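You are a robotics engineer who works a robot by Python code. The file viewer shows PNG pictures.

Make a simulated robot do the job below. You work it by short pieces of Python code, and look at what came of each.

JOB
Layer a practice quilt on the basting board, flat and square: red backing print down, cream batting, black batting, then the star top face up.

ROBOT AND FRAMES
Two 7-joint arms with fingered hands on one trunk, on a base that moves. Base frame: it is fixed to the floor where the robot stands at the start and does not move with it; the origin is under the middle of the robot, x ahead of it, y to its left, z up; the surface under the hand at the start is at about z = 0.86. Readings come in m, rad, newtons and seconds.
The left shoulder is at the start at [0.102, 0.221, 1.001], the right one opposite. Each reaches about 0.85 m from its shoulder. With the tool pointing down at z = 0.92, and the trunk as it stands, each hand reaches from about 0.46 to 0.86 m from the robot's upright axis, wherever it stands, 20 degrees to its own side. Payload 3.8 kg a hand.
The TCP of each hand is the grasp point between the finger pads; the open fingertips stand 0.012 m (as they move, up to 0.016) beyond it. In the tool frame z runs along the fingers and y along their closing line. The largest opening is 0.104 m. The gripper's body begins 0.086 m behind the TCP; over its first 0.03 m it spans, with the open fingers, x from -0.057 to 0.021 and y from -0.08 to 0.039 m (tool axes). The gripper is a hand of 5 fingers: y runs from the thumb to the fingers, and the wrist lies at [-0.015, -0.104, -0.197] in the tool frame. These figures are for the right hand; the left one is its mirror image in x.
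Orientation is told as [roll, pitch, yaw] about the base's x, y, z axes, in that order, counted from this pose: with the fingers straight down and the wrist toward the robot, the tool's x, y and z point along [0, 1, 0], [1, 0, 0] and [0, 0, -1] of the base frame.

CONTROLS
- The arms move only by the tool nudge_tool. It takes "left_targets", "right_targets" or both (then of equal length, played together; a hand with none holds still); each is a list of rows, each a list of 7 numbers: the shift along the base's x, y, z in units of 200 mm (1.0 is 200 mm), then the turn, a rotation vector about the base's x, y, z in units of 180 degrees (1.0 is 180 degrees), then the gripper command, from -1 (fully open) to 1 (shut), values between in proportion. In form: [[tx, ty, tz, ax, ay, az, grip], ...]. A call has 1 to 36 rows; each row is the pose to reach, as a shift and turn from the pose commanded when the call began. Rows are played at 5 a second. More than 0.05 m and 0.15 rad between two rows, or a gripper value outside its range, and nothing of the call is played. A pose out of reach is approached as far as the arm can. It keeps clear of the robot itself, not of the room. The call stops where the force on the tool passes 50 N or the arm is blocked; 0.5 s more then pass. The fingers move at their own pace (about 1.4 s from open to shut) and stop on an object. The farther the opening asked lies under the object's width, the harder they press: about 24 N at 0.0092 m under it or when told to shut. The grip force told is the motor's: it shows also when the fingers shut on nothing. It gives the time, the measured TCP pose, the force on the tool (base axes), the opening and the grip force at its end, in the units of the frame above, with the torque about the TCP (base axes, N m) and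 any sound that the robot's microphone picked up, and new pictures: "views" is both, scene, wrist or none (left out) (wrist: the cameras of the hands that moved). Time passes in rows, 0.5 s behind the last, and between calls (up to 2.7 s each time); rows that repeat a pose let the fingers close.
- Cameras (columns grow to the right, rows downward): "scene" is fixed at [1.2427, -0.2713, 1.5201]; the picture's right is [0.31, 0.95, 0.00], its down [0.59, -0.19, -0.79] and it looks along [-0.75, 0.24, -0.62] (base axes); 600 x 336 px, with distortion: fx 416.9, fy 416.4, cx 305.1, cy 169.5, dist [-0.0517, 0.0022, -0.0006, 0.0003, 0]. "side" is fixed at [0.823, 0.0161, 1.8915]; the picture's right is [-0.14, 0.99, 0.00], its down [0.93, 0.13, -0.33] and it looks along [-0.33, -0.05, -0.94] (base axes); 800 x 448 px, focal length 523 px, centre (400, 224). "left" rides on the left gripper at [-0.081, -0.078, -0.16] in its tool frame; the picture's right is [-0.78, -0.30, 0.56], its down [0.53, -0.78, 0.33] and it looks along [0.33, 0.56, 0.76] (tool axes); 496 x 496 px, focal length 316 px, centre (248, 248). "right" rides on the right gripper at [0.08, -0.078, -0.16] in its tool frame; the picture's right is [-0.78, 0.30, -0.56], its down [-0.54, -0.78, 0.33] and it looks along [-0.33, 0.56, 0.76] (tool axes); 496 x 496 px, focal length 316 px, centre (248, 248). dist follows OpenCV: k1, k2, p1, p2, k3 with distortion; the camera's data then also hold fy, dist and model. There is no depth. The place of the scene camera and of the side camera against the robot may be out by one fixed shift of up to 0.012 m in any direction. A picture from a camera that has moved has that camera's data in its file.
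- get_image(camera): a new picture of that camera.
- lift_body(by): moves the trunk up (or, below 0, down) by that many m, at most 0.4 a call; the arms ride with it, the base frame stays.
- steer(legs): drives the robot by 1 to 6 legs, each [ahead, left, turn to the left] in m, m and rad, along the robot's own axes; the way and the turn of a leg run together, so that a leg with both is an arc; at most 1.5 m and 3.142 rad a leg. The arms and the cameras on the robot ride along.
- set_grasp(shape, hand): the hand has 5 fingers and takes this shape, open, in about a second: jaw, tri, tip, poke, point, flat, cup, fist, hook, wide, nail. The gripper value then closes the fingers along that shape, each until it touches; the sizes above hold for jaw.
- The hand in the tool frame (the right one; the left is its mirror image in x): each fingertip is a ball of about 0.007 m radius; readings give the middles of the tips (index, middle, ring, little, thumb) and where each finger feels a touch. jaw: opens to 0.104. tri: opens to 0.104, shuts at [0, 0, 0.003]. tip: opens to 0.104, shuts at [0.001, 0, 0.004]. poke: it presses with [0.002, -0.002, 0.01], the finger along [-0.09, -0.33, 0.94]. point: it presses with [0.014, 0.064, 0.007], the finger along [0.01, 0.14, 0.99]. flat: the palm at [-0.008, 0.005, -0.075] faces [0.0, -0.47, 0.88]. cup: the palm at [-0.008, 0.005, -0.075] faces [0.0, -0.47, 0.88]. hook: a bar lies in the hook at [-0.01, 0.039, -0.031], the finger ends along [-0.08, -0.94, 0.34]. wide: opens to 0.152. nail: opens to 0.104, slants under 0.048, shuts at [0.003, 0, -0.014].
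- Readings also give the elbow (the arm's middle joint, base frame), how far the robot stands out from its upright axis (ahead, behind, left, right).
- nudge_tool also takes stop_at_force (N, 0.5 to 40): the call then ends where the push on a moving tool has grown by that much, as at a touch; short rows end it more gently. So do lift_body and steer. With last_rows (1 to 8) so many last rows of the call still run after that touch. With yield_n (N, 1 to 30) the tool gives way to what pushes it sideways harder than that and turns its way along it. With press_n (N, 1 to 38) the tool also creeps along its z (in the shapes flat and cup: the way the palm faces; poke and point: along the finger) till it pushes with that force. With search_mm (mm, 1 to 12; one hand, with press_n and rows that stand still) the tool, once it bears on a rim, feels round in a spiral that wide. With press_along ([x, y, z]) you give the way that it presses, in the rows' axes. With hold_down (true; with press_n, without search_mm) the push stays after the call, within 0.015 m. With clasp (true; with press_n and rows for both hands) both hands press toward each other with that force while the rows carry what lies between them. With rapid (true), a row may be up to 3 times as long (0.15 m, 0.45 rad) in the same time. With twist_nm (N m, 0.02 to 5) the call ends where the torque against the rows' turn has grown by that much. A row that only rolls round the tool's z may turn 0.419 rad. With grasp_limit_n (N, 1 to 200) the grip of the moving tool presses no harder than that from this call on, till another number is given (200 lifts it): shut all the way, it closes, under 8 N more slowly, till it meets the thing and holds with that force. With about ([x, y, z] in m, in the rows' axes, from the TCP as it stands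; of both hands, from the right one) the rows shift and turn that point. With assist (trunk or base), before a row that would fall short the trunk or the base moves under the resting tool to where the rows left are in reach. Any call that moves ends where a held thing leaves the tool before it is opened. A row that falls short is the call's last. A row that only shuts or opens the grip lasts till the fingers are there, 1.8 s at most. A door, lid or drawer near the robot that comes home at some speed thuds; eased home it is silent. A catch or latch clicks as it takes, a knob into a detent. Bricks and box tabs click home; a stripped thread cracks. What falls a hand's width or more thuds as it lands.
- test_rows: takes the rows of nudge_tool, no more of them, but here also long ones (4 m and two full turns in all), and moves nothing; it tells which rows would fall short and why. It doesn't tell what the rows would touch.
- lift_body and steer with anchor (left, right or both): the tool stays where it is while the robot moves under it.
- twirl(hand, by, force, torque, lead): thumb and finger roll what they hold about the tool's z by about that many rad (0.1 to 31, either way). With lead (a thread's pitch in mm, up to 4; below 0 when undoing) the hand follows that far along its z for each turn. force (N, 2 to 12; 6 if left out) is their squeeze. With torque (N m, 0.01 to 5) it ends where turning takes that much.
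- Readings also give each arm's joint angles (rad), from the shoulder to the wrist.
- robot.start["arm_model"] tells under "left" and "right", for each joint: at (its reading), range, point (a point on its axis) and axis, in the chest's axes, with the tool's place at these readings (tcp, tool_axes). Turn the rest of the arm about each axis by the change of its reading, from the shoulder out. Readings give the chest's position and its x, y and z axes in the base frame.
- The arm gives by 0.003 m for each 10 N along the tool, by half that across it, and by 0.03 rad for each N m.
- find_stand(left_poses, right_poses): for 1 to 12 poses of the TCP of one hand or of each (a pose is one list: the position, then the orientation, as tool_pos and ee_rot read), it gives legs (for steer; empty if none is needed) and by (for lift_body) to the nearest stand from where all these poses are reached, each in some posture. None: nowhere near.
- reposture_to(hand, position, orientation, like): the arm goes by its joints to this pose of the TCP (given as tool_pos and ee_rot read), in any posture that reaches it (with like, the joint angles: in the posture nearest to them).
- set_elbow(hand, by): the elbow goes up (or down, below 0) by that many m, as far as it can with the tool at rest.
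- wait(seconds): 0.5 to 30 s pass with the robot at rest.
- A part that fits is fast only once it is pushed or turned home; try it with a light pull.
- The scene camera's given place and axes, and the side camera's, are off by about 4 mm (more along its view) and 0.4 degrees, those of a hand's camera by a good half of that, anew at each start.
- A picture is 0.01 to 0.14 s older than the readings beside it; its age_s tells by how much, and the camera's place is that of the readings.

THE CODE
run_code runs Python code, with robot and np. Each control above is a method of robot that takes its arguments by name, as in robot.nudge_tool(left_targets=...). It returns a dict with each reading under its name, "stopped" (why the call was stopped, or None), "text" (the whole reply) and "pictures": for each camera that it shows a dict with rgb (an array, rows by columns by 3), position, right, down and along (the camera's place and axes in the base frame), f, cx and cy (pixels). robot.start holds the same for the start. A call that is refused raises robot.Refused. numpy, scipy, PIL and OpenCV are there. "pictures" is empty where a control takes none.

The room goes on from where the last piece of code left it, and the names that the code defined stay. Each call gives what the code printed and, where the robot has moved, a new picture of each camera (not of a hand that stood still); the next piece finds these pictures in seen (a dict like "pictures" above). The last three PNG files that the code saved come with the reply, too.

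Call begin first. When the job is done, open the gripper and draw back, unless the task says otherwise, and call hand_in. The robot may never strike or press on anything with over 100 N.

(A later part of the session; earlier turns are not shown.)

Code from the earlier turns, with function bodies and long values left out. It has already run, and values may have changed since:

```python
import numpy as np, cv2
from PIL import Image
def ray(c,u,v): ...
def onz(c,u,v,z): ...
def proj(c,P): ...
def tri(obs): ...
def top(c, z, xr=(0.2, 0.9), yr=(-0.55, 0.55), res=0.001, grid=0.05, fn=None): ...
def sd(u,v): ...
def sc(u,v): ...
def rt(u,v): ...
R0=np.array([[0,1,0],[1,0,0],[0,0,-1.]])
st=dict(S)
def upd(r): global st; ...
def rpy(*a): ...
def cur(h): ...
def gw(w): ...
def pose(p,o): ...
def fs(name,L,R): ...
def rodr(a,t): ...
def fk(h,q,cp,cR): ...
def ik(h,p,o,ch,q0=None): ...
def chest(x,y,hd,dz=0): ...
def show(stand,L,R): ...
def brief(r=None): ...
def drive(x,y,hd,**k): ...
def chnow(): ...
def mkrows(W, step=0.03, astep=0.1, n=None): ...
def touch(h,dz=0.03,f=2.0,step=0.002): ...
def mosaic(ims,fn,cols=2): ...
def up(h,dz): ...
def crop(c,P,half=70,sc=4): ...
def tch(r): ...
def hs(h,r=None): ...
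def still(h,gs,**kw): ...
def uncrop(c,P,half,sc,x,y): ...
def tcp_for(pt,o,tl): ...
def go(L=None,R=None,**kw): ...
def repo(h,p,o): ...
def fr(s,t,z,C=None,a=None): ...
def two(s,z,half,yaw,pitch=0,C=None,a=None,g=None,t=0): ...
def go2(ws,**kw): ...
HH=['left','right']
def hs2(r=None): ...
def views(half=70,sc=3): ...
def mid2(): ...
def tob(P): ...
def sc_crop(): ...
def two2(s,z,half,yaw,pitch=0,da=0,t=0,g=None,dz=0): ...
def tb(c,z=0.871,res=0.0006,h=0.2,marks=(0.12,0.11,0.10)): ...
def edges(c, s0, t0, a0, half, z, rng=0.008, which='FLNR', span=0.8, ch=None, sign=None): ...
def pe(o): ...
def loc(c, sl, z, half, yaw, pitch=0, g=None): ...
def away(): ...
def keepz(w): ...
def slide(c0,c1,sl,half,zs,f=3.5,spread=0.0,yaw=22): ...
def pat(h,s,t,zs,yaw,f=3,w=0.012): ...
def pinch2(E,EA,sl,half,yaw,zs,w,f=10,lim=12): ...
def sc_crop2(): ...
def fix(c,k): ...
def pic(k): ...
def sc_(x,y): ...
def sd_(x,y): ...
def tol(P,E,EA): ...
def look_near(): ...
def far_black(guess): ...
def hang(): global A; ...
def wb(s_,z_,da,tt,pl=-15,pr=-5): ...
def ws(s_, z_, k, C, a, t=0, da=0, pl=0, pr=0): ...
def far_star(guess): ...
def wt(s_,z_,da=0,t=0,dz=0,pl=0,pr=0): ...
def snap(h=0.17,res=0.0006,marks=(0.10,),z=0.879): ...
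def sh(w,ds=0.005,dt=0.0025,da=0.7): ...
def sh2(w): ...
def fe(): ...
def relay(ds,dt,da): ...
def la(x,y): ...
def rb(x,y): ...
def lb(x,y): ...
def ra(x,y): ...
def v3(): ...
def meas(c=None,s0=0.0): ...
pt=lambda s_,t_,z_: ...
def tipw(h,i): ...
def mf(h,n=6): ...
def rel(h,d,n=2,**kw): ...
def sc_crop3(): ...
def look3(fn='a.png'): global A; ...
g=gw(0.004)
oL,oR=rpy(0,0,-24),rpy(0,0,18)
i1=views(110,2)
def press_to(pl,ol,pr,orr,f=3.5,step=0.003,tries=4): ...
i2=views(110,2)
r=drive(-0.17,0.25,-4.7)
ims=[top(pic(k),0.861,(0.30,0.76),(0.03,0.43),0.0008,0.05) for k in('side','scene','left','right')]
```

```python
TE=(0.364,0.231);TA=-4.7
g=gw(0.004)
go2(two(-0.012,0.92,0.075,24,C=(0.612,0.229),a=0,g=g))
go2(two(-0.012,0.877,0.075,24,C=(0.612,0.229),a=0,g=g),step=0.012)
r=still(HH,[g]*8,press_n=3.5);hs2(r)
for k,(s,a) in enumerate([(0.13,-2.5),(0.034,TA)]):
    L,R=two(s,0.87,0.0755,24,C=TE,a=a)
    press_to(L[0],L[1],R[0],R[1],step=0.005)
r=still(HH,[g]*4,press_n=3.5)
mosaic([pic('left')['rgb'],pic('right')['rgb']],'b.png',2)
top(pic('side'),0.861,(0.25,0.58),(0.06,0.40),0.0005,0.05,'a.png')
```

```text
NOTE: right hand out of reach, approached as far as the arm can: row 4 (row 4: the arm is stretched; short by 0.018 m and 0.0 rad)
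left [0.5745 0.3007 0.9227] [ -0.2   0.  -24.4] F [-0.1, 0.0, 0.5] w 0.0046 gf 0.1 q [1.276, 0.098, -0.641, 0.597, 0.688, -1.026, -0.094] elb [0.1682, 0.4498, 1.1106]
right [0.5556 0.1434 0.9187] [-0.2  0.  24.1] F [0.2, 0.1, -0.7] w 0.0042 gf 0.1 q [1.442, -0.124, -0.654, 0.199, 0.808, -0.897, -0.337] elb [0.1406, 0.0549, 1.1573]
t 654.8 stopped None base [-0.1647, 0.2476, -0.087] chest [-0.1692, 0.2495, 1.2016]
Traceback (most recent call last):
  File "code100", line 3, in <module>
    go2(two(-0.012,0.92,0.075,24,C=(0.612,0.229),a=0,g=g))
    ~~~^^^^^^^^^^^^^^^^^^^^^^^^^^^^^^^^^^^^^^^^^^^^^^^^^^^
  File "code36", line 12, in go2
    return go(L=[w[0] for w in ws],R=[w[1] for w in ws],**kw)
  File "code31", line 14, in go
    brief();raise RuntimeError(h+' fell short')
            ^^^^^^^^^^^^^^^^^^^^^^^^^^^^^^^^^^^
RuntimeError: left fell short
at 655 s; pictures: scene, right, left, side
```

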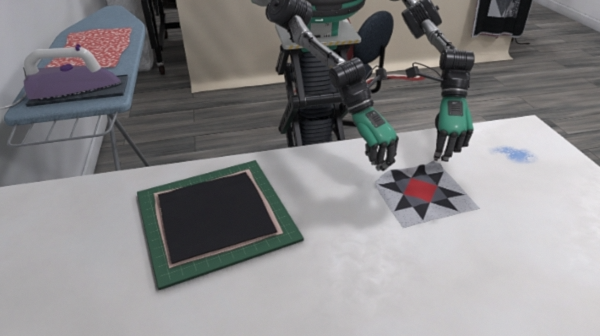

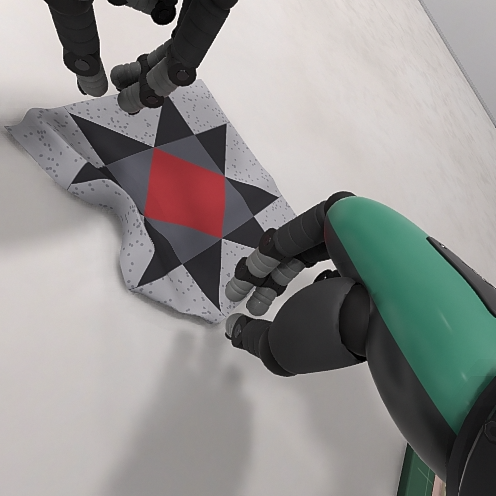

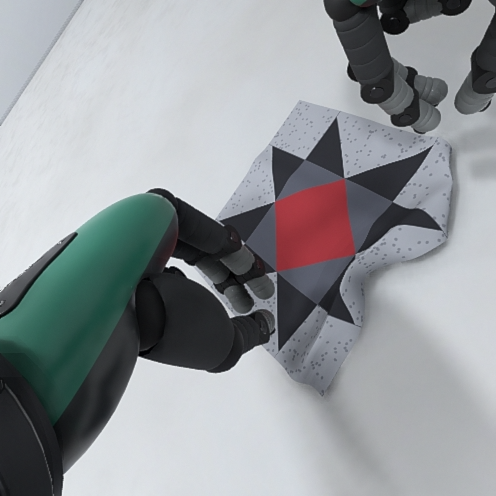

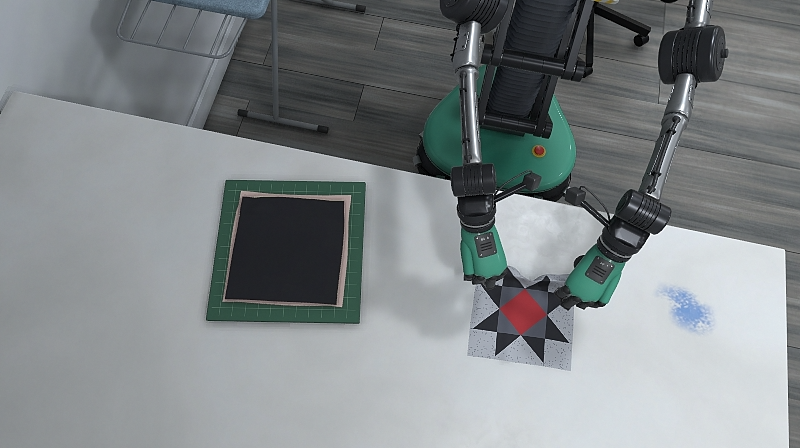

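```python
go2(two(-0.11,0.925,0.075,24,C=(0.612,0.229),a=0,g=g))
r=drive(-0.085,0.25,-4.7);brief()
print(go2([two(-0.012,0.92,0.075,24,C=(0.612,0.229),a=0,g=g),two(-0.012,0.872,0.075,24,C=(0.612,0.229),a=0,g=g),two(0.034,0.872,0.075,24,C=TE,a=TA,g=g)],test=True))
```

```text
left [0.5803 0.3036 0.9225] [ -0.1   0.2 -24.4] F [0.9, -0.3, -0.4] w 0.0046 gf 0.0 q [1.0, 0.307, -0.648, 1.243, 0.62, -1.243, 0.15] elb [0.2116, 0.5173, 1.0444]
right [0.5817 0.1553 0.9243] [ 0.3 -0.2 23.9] F [0.2, 0.8, -0.5] w 0.0042 gf 0.1 q [1.14, 0.176, -0.789, 1.026, 0.742, -1.14, 0.044] elb [0.1869, -0.0285, 1.0728]
t 657.9 stopped None base [-0.0891, 0.249, -0.087] chest [-0.0882, 0.2508, 1.2014]
every row is in reach
left fingertips at the last pose, as now bent (base frame): [[0.408, 0.291, 0.869], [0.416, 0.307, 0.869], [0.41, 0.329, 0.929], [0.414, 0.339, 0.935], [0.395, 0.308, 0.87]]
right fingertips at the last pose, as now bent (base frame): [[0.395, 0.165, 0.869], [0.401, 0.148, 0.869], [0.391, 0.128, 0.929], [0.394, 0.117, 0.935], [0.38, 0.15, 0.87]]
at 658 s; pictures: scene, right, left, side
```

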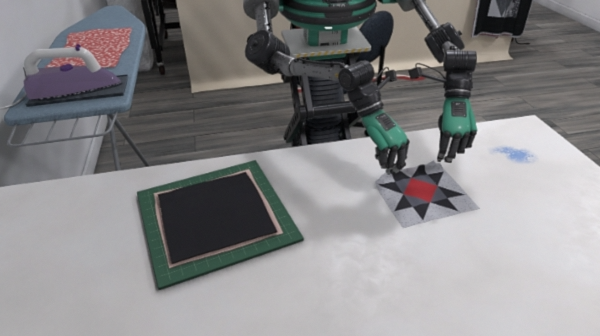

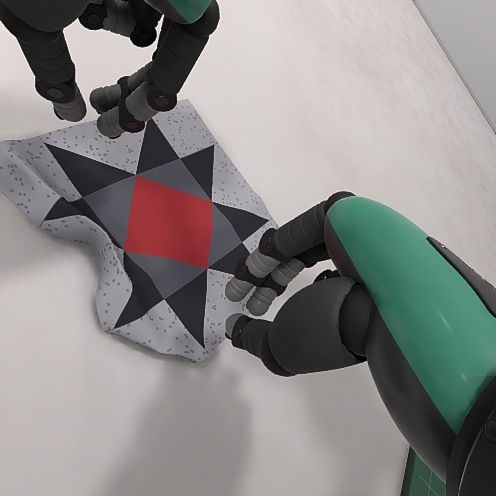

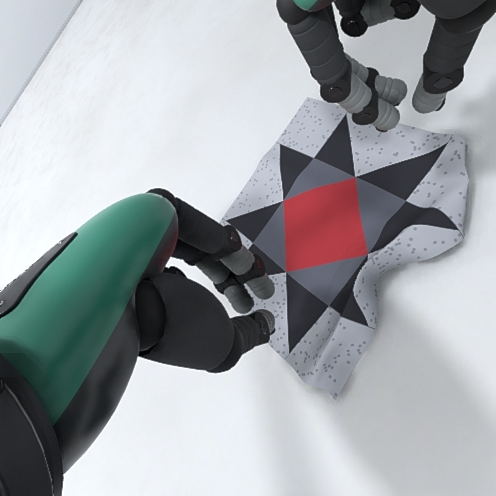

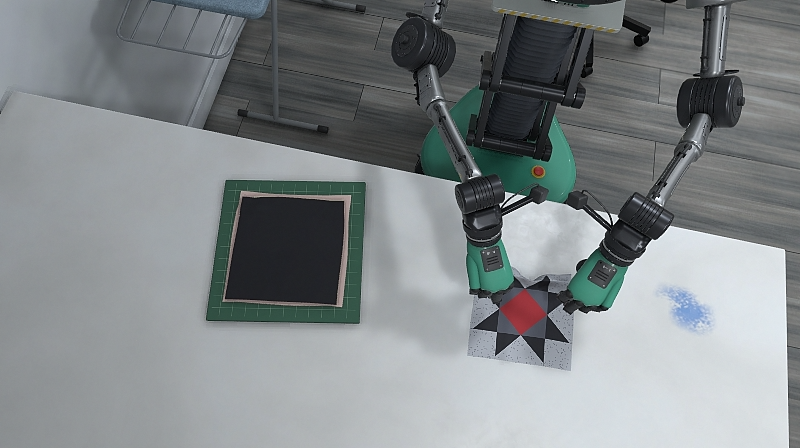

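```python
go2(two(-0.012,0.92,0.075,24,C=(0.612,0.229),a=0,g=g))
go2(two(-0.012,0.877,0.075,24,C=(0.612,0.229),a=0,g=g),step=0.012)
r=still(HH,[g]*8,press_n=3.5);hs2(r)
for k,(s,a) in enumerate([(0.13,-2.5),(0.034,TA)]):
    L,R=two(s,0.87,0.0755,24,C=TE,a=a)
    press_to(L[0],L[1],R[0],R[1],step=0.005)
r=still(HH,[g]*4,press_n=3.5)
mosaic([pic('left')['rgb'],pic('right')['rgb']],'b.png',2)
top(pic('side'),0.861,(0.25,0.58),(0.06,0.40),0.0005,0.05,'a.png');brief()
```

```text
left [0.6001, 0.3018, 0.87] F [0.5, 0.6, 3.3] T [-0.03, 0.03, -0.04] w 0.0055 gf 0.0 [] [[-0.0093, 0.0086, 0.004], [0.009, 0.009, 0.0042], [0.0003, -0.0094, 0.0027]]
right [0.6005, 0.1539, 0.8732] F [-1.3, -0.4, 3.5] T [0.01, 0.03, 0.02] w 0.0036 gf 0.0 [] [[0.0088, 0.009, 0.0044], [-0.0097, 0.0091, 0.0037], [0.0003, -0.0099, 0.0032]]
left [0.4966, 0.3007, 0.8727] F [2.4, 0.2, 4.2] T [-0.07, -0.09, -0.01] w 0.0025 gf 0.1 [] [[-0.0103, 0.0099, 0.005], [0.009, 0.009, 0.0042], [0.0003, -0.0094, 0.0027]]
right [0.4904, 0.1501, 0.8717] F [0.3, 0.7, 3.7] T [0.04, -0.02, 0.02] w 0.0046 gf 0.0 [] [[0.0088, 0.009, 0.0044], [-0.0097, 0.0091, 0.0037], [0.0003, -0.0099, 0.0032]]
left [0.4037, 0.3047, 0.8725] F [1.3, -2.0, 5.0] T [-0.02, 0.01, 0.01] w 0.0037 gf 0.0 [] [[-0.0088, 0.009, 0.004], [0.009, 0.009, 0.0042], [0.0003, -0.0094, 0.0027]]
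right [0.3915, 0.153, 0.8725] F [-0.1, 0.8, 3.6] T [0.0, -0.01, 0.01] w 0.0037 gf 0.1 [] [[0.0088, 0.0078, 0.0048], [-0.0097, 0.0091, 0.0037], [-0.0003, -0.0087, 0.0031]]
left [0.4036 0.3048 0.8721] [  0.1   0.  -28.4] F [0.9, -1.1, 4.7] w 0.0063 gf 0.1 q [0.508, 0.574, -0.634, 1.998, 0.503, -1.328, 0.387] elb [0.1088, 0.5994, 0.9727]
right [0.391  0.1525 0.8738] [ 0.1 -0.1 19.4] F [0.1, -0.4, 3.1] w 0.0029 gf 0.1 q [0.621, 0.536, -0.782, 1.953, 0.487, -1.325, 0.482] elb [0.0718, -0.119, 0.9848]
t 673.7 stopped None base [-0.0894, 0.2489, -0.087] chest [-0.0895, 0.251, 1.203]
at 674 s; pictures: scene, right, left, side, b.png, a.png
```

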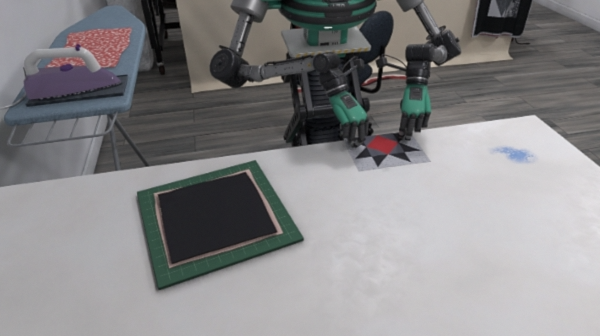

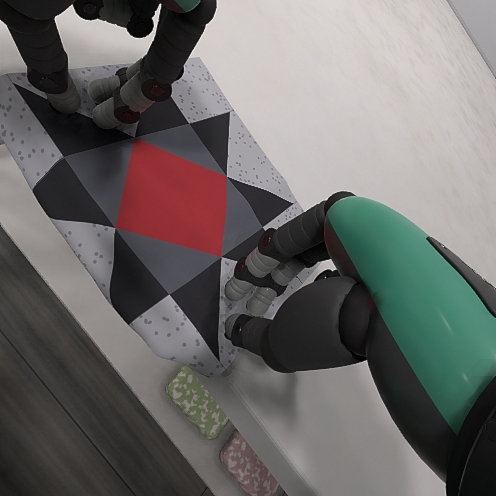

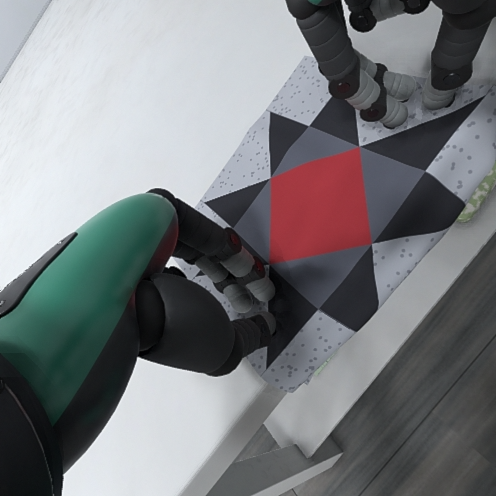

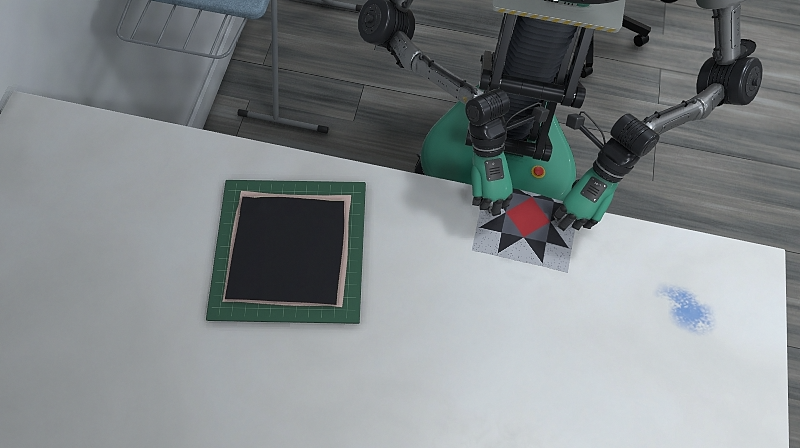

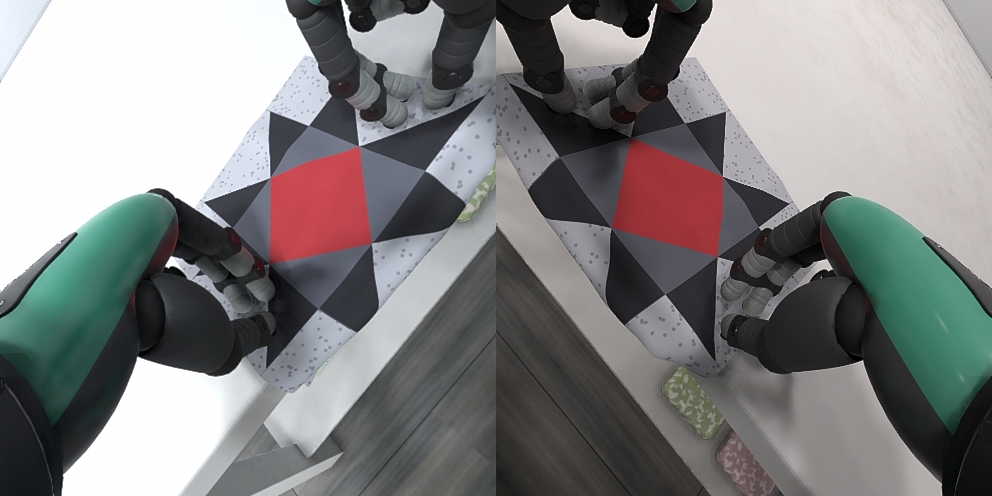

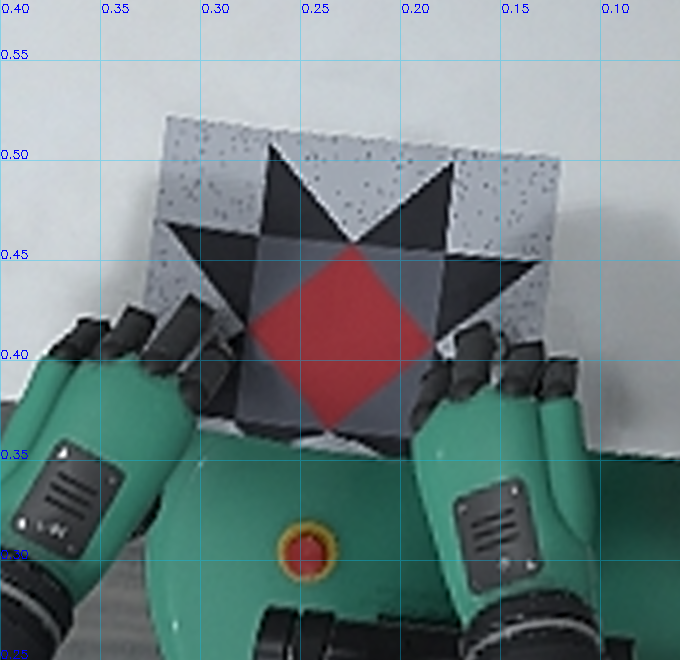

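```python
a=pic('left')['rgb'];b=pic('right')['rgb']
Image.fromarray(a[120:440,200:496]).resize((888,960),Image.LANCZOS).save('a.png')
Image.fromarray(b[90:410,0:296]).resize((888,960),Image.LANCZOS).save('b.png')
for h in HH:
    c=pic(h);print(c['position'])
    for t in(-0.1,0,0.1):
        print(h,t,[proj(c,fr(s,t,z,TE,TA)).round() for s,z in((0,0.86),(-0.01,0.82),(-0.05,0.85))])
```

```text
[0.2967 0.2694 1.0311]
left -0.1 [array([506.,  85.]), array([521., 137.]), array([630., 120.])]
left 0 [array([384., 240.]), array([413., 270.]), array([481., 299.])]
left 0.1 [array([274., 380.]), array([315., 393.]), array([348., 458.])]
[0.2904 0.204  1.0321]
right -0.1 [array([223., 381.]), array([182., 393.]), array([148., 457.])]
right 0 [array([114., 240.]), array([ 86., 270.]), array([ 19., 298.])]
right 0.1 [array([-4., 87.]), array([-19., 138.]), array([-125.,  121.])]
at 674 s; pictures: a.png, b.png
```

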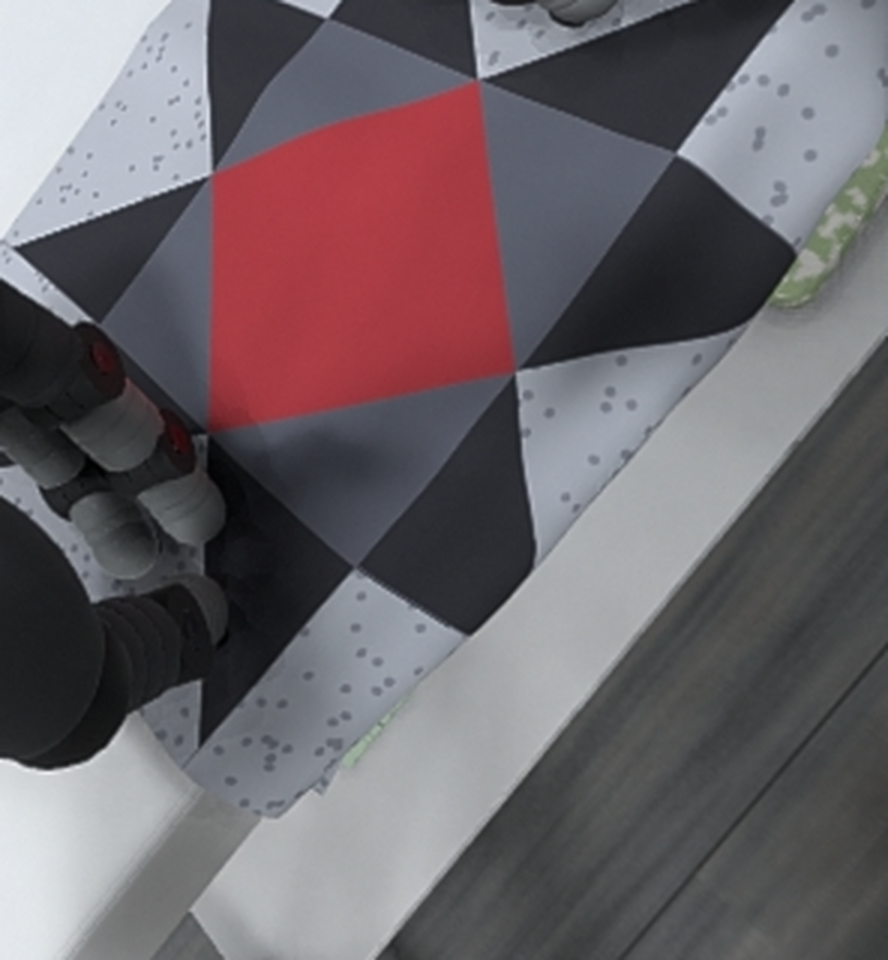

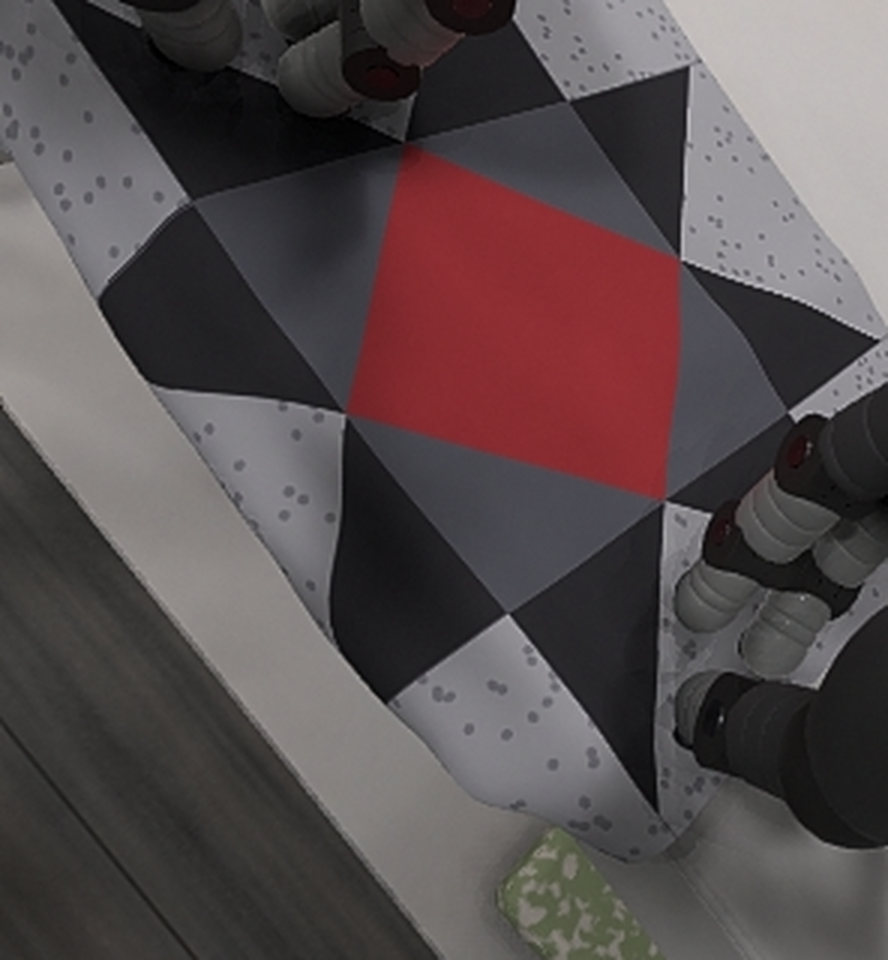

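```python
go(L=up('left',0.05),step=0.008)
for p,o in [([0.36,0.42,0.92],rpy(0,0,-70)*rpy(0,-30,0)),([0.33,0.42,0.90],rpy(0,0,-65)*rpy(0,-40,0)),([0.36,0.40,0.90],rpy(0,0,-50)*rpy(0,-45,0))]:
    print(go(L=[([0.40,0.40,0.93],rpy(0,0,-35)),(p,o)],test=True))
    print('cam',np.array(p)+o.as_matrix()@R0@np.array([-0.081,-0.078,-0.16]),o.as_matrix()@R0@np.array([0.33,0.56,0.76]),'wrist',np.array(p)+o.as_matrix()@R0@np.array([0.015,-0.104,-0.197]))
hs2()
```

```text
every row is in reach
left fingertips at the last pose, as now bent (base frame): [[0.355, 0.407, 0.921], [0.371, 0.413, 0.921], [0.371, 0.459, 0.965], [0.38, 0.467, 0.97], [0.358, 0.426, 0.913]]
cam [0.23341983 0.530948   1.01956406] [ 0.60593717 -0.69994325 -0.37817931] wrist [0.3096018  0.60232498 1.038607  ]
every row is in reach
left fingertips at the last pose, as now bent (base frame): [[0.326, 0.407, 0.903], [0.341, 0.414, 0.903], [0.334, 0.467, 0.939], [0.342, 0.476, 0.943], [0.328, 0.425, 0.892]]
cam [0.1878724  0.53313129 0.97242968] [ 0.68683529 -0.69207651 -0.22223272] wrist [0.25640941 0.61330856 0.98406084]
every row is in reach
left fingertips at the last pose, as now bent (base frame): [[0.359, 0.387, 0.904], [0.372, 0.398, 0.904], [0.35, 0.449, 0.935], [0.355, 0.46, 0.939], [0.357, 0.403, 0.891]]
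cam [0.18977476 0.47685291 0.95798276] [ 0.85276038 -0.50289138 -0.14142136] wrist [0.2346803  0.57268606 0.96576093]
left [0.4042, 0.3052, 0.9201] F [-0.4, 0.0, -0.2] T [0.01, 0.01, 0.03] w 0.0027 gf 0.2  [[-0.0082, 0.0092, 0.0036], [0.009, 0.009, 0.0042], [0.0013, -0.0108, 0.0025]]
right [0.3914, 0.1524, 0.8735] F [-1.4, -0.4, 5.5] T [0.01, 0.05, 0.02] w 0.0038 gf 0.0  [[0.0087, 0.0087, 0.0038], [-0.0097, 0.0091, 0.0037], [-0.0003, -0.0089, 0.0032]]
at 676 s; pictures: scene, left, side
```

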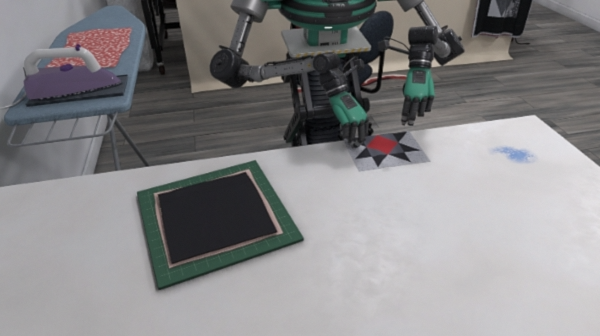

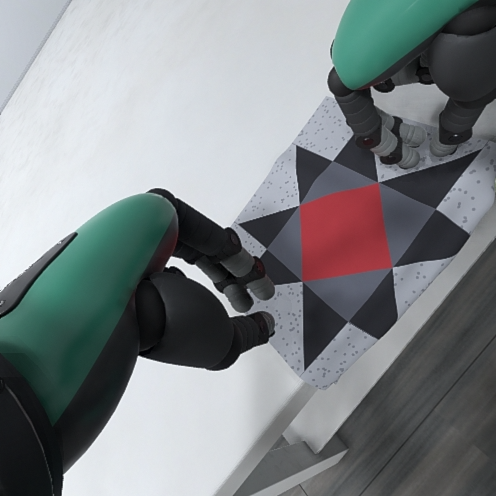

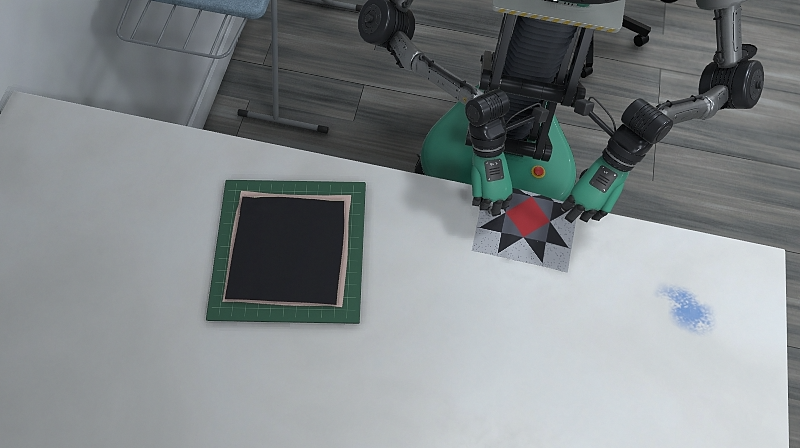

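```python
go(L=[([0.40,0.40,0.93],rpy(0,0,-35)),([0.36,0.40,0.905],rpy(0,0,-45)*rpy(0,-40,0))],astep=0.08)
brief()
c=pic('left');Image.fromarray(c['rgb']).resize((992,992),Image.LANCZOS).save('a.png')
```

```text
left [0.3596 0.3995 0.9062] [  0.3 -39.7 -45.3] F [0.0, -0.1, 0.1] w 0.0027 gf 0.1 q [-0.4, 0.906, 0.045, 2.18, 1.726, -0.312, -0.967] elb [-0.0712, 0.7025, 1.0291]
right [0.3914 0.1523 0.8734] [ 0.   0.  19.4] F [0.4, 0.9, 3.0] w 0.004 gf 0.0 q [0.621, 0.536, -0.782, 1.951, 0.489, -1.323, 0.48] elb [0.0718, -0.119, 0.9848]
t 678.9 stopped None base [-0.0894, 0.249, -0.087] chest [-0.0894, 0.251, 1.203]
at 679 s; pictures: scene, left, side, a.png
```

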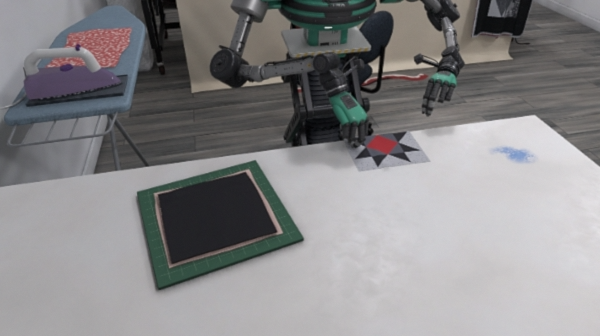

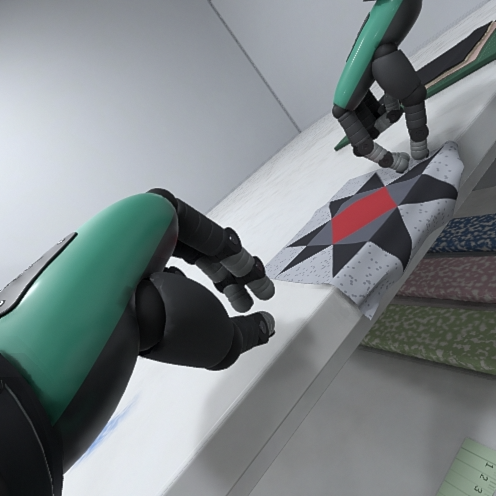

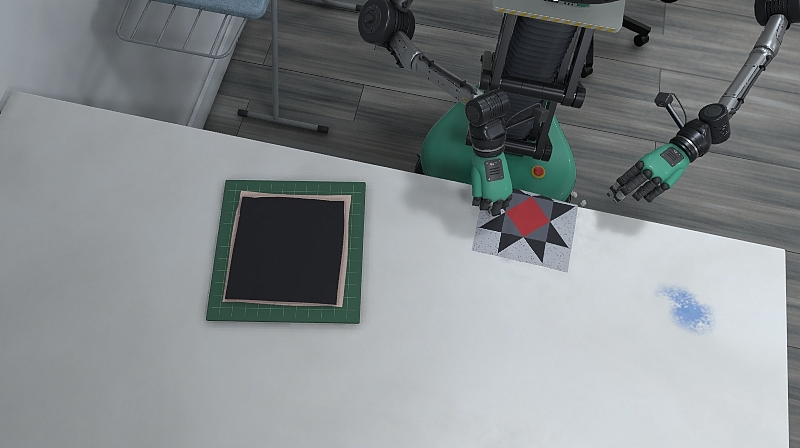

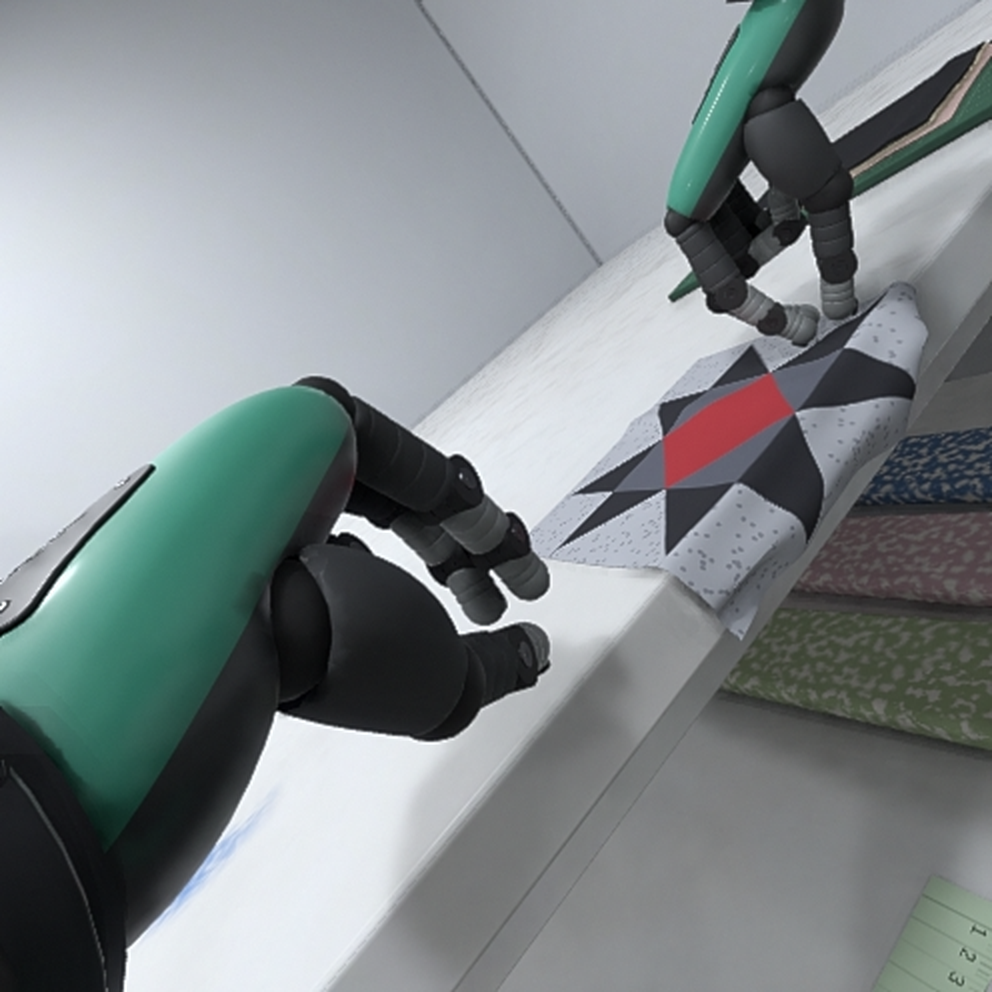

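```python
p,o=[0.32,0.36,0.86],rpy(0,0,-45)*rpy(0,-55,0)
print(go(L=[([0.32,0.38,0.905],rpy(0,0,-45)*rpy(0,-50,0)),(p,o)],test=True))
print('cam',np.array(p)+o.as_matrix()@R0@np.array([-0.081,-0.078,-0.16]))
Image.fromarray(c['rgb'][120:340,300:496]).resize((980,1100),Image.LANCZOS).save('a.png')
print(st.get('robot stands out'), [k for k in st])
```

```text
every row is in reach
left fingertips at the last pose, as now bent (base frame): [[0.32, 0.348, 0.864], [0.332, 0.36, 0.864], [0.302, 0.413, 0.885], [0.306, 0.424, 0.888], [0.318, 0.362, 0.849]]
cam [0.13841265 0.42703605 0.88787837]
None ['stopped', 'text', 'time_s', 'left_tool_pos', 'left_ee_rot', 'left_wrist_force', 'left_wrist_torque', 'left_grip_width', 'left_gripper_force', 'left_shape', 'left_fingertips', 'left_joint angles', 'left_elbow', 'right_tool_pos', 'right_ee_rot', 'right_wrist_force', 'right_wrist_torque', 'right_grip_width', 'right_gripper_force', 'right_shape', 'right_fingertips', 'right_joint angles', 'right_elbow', 'trunk travel left (down, up)', 'robot x, y, heading', 'stands out', 'chest position', 'chest axes', 'pictures', 'arm_model', "left joints allow a turn about the tool's z of", "right joints allow a turn about the tool's z of", 'left_mean force', 'right_mean force', 'left_touch', 'stopped in row 14 (left hand)', 'right_touch', 'stopped in row 11 (right hand)', 'stopped in row 6 (left hand)', 'stopped in row 3 (left hand)', 'right_still pressing with', 'left hand out of reach, approached as far as the arm can', 'stopped in row 3 (right hand)', 'stopped in row 2 (right hand)', 'right hand out of reach, approached as far as the arm can']
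at 679 s; pictures: scene, side, a.png
```

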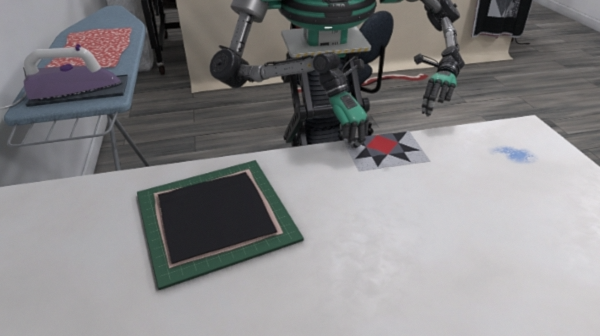

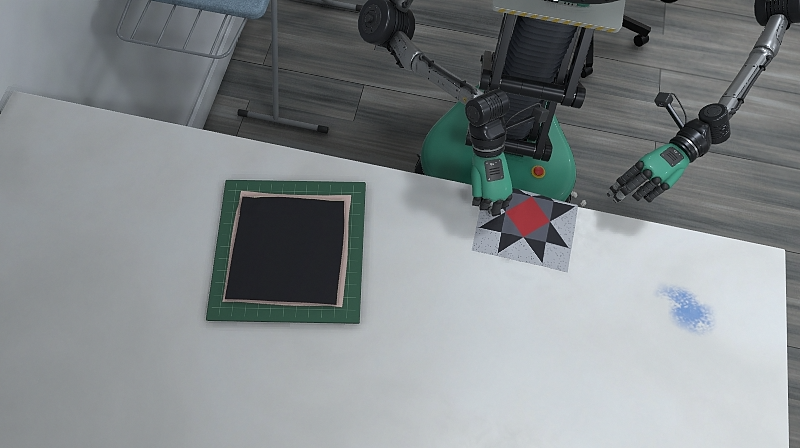

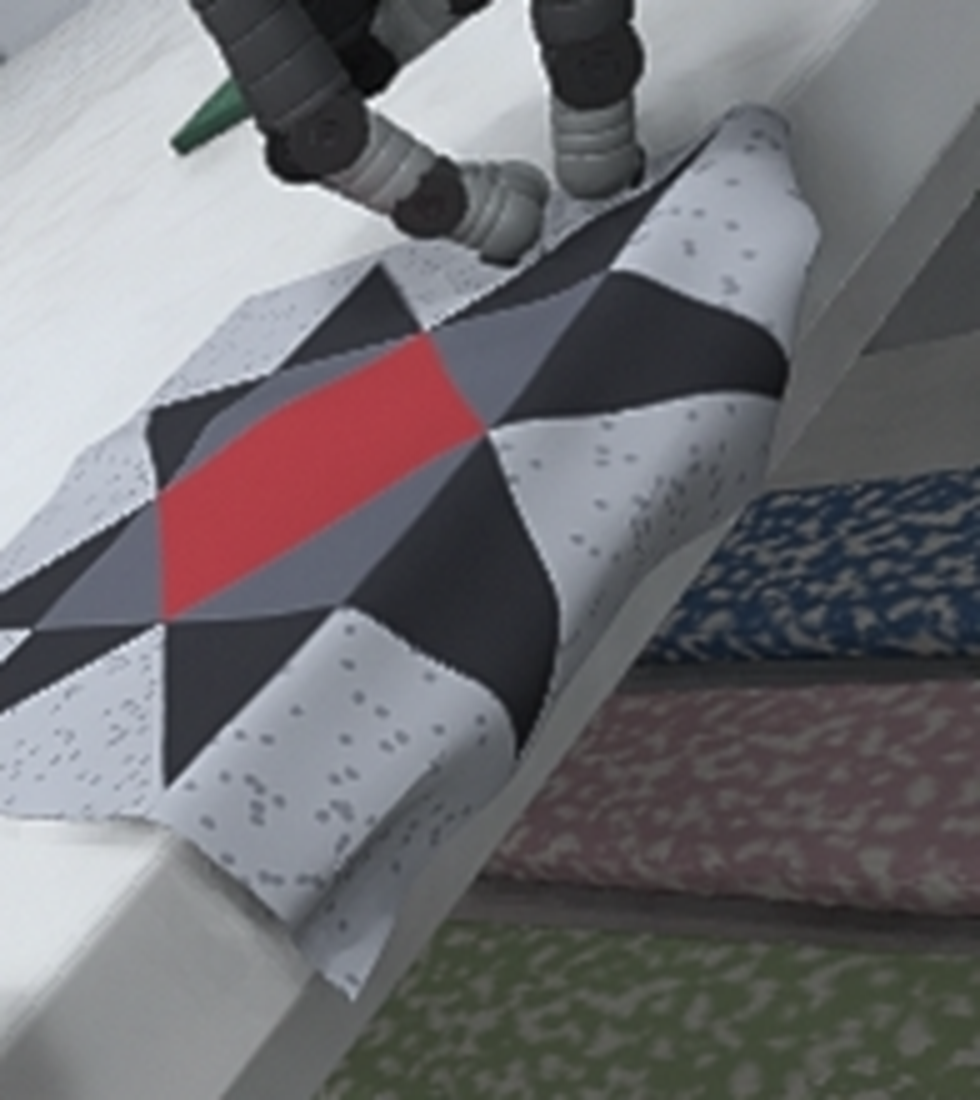

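```python
go(L=[([0.31,0.38,0.905],rpy(0,0,-45)*rpy(0,-50,0)),([0.305,0.34,0.86],rpy(0,0,-48)*rpy(0,-55,0))],astep=0.08)
brief()
c=pic('left');Image.fromarray(c['rgb']).resize((992,992),Image.LANCZOS).save('a.png')
Image.fromarray(crop(c,fr(-0.01,0,0.85,TE,TA),110,5)).save('b.png')
```

```text
left [0.3047 0.3401 0.8596] [ -0.3 -55.2 -47.7] F [0.3, -0.6, 0.5] w 0.0027 gf 0.0 q [-0.494, 0.295, 0.051, 2.053, 2.042, -0.67, -1.785] elb [-0.1537, 0.5651, 0.9503]
right [0.392  0.1532 0.8723] [ 0.1 -0.1 19.4] F [-0.2, 0.0, 3.3] w 0.0047 gf 0.1 q [0.62, 0.536, -0.782, 1.951, 0.489, -1.319, 0.48] elb [0.0719, -0.116, 0.9829]
t 680.6 stopped None base [-0.0894, 0.2489, -0.087] chest [-0.0893, 0.251, 1.2034]
at 681 s; pictures: scene, left, side, a.png, b.png
```

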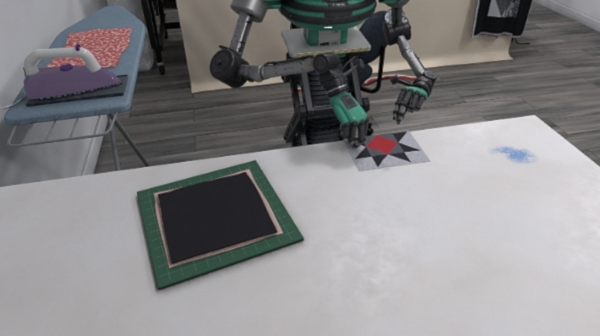

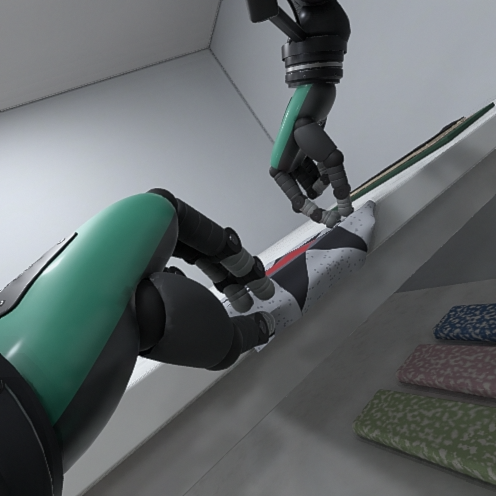

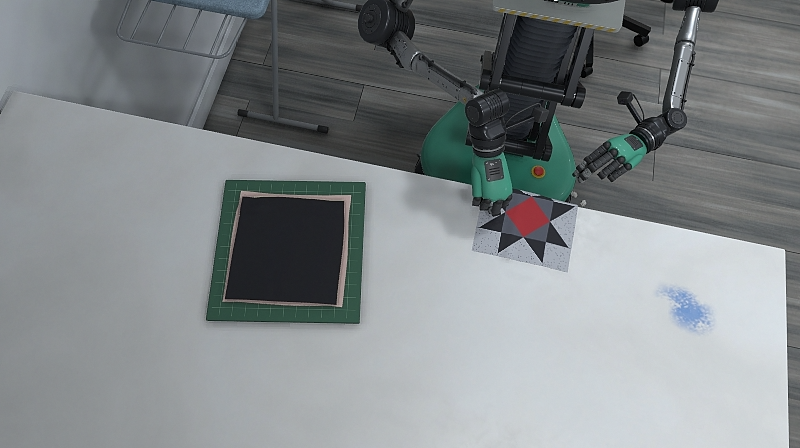

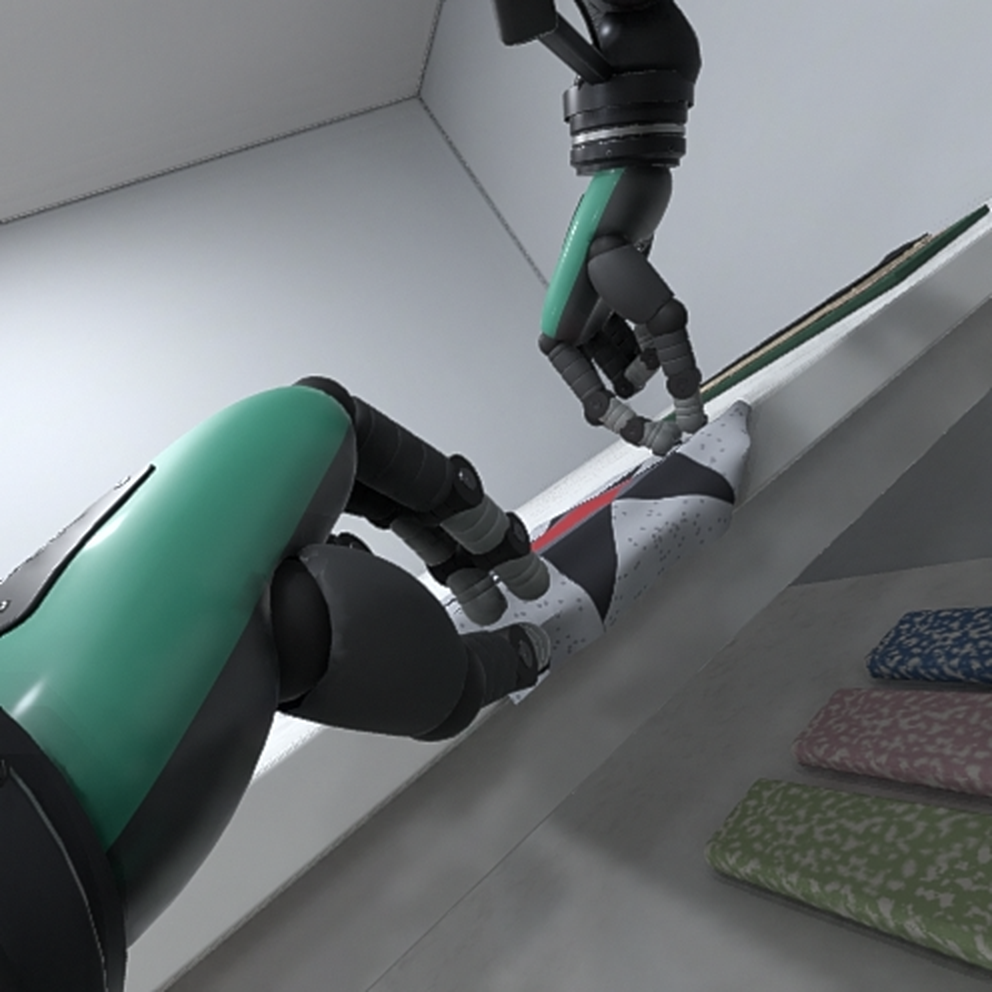

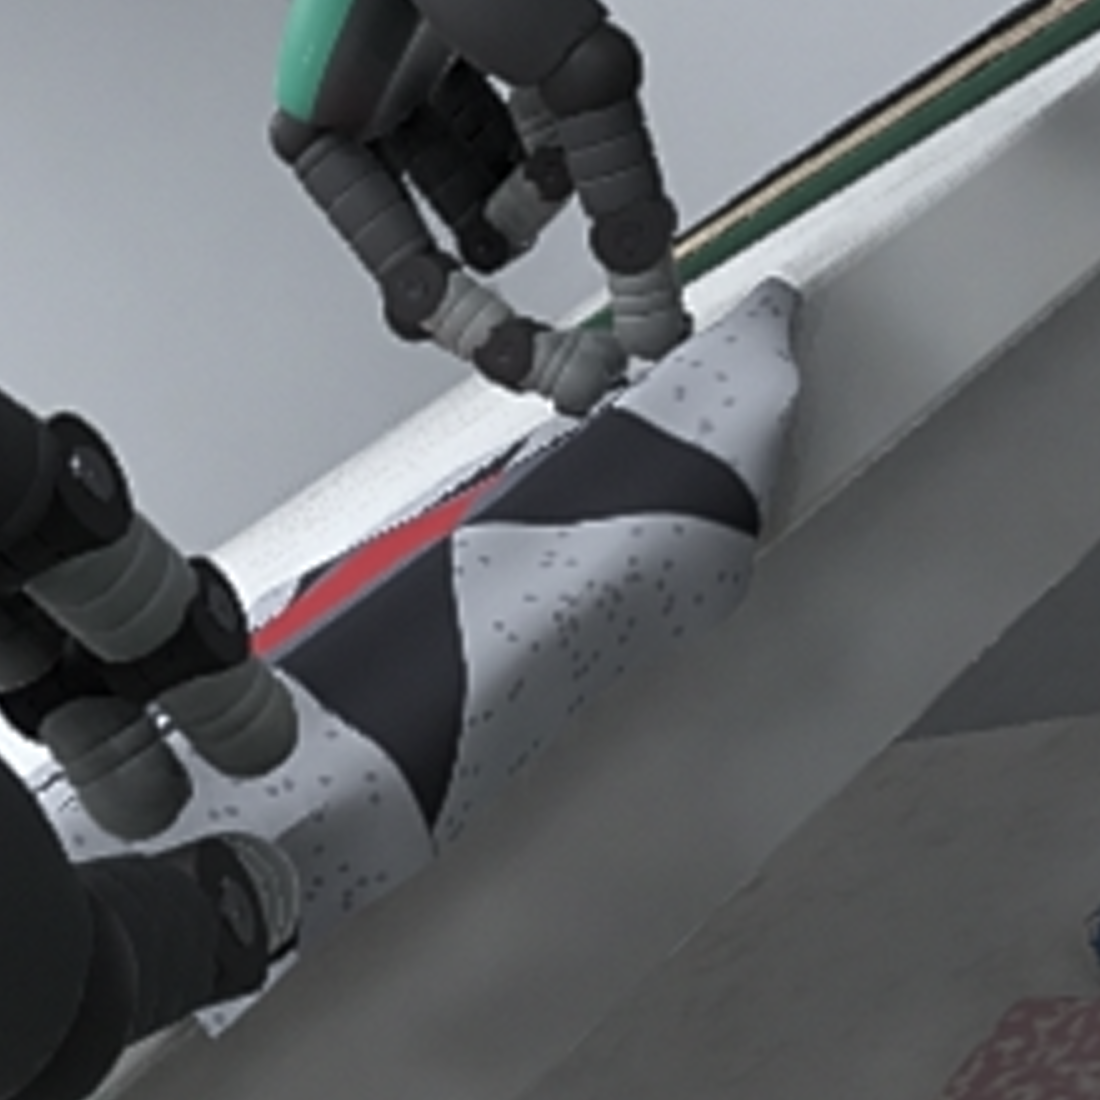

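```python
L,R=two(0.115,0.92,0.074,24,C=TE,a=TA,g=g,t=0.001)
go(L=[([0.31,0.38,0.915],rpy(0,0,-45)*rpy(0,-45,0)),([0.42,0.37,0.93],rpy(0,0,-35)),L],astep=0.08)
L,R=two(0.115,0.877,0.074,24,C=TE,a=TA,g=g,t=0.001)
go(L=L,step=0.012);r=still('left',[g]*8,press_n=3.5);hs('left',r)
go(R=up('right',0.045),step=0.008)
go(R=(R[0]+[0,0,0.04],R[1]));go(R=R,step=0.012)
r=still(HH,[g]*8,press_n=3.5);hs2(r)
i1=[pic(h)['rgb'] for h in HH]
L,R=two(0.07,0.877,0.074,24,C=TE,a=TA,g=g,t=0.001)
press_to(L[0],L[1],R[0],R[1],step=0.004)
r=still(HH,[g]*4,press_n=3.5)
mosaic(i1+[pic(h)['rgb'] for h in HH],'a.png',2);brief()
```

```text
left [0.4856, 0.2972, 0.8726] F [0.3, 0.1, 2.9] T [0.01, -0.03, -0.02] w 0.0072 gf 0.1 ['left_touch: [-, -, -, -, [-0.0034, -0.0127, 0.0119]]'] [[-0.009, 0.0071, 0.003], [0.0093, 0.0087, 0.0023], [-0.0001, -0.0093, 0.0026]]
left [0.4869, 0.2969, 0.8713] F [-0.2, -0.3, 2.8] T [-0.01, -0.01, 0.01] w 0.0044 gf 0.0 [] [[-0.0091, 0.0094, 0.0036], [0.0087, 0.0093, 0.0034], [0.0007, -0.0097, 0.0032]]
right [0.4704, 0.1489, 0.8718] F [-0.6, -0.5, 1.8] T [-0.01, 0.0, -0.04] w 0.0045 gf 0.1 [] [[0.0083, 0.0091, 0.0042], [-0.0097, 0.0091, 0.0037], [-0.0001, -0.0097, 0.0036]]
left [0.4386, 0.3001, 0.8718] F [-0.2, 0.3, 3.0] T [-0.01, -0.02, -0.03] w 0.0058 gf 0.0 ['left_touch: [-, -, -, -, [-0.0038, -0.0119, 0.0123]]'] [[-0.0091, 0.0075, 0.0032], [0.0086, 0.0078, 0.0044], [0.0007, -0.0097, 0.0032]]
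right [0.429, 0.1526, 0.8723] F [1.0, 0.1, 4.8] T [-0.03, 0.05, 0.04] w 0.0053 gf 0.0 ['left_touch: [-, -, -, -, [-0.0038, -0.0119, 0.0123]]'] [[0.0083, 0.0091, 0.0042], [-0.0097, 0.0091, 0.0037], [-0.0001, -0.0097, 0.0036]]
left [0.4374 0.3003 0.871 ] [  0.1   0.2 -28.4] F [0.6, 0.2, 2.2] w 0.0045 gf 0.0 q [0.56, 0.476, -0.597, 1.859, 0.501, -1.33, 0.293] elb [0.1206, 0.5711, 0.9724]
right [0.4285 0.1528 0.8722] [-0.2 -0.2 19.5] F [-0.2, -0.5, 3.2] w 0.0059 gf 0.0 q [0.686, 0.463, -0.77, 1.805, 0.504, -1.293, 0.407] elb [0.0885, -0.0995, 0.9873]
t 698.4 stopped None base [-0.0894, 0.2489, -0.087] chest [-0.0908, 0.2511, 1.2025]
at 698 s; pictures: scene, right, left, side, a.png
```

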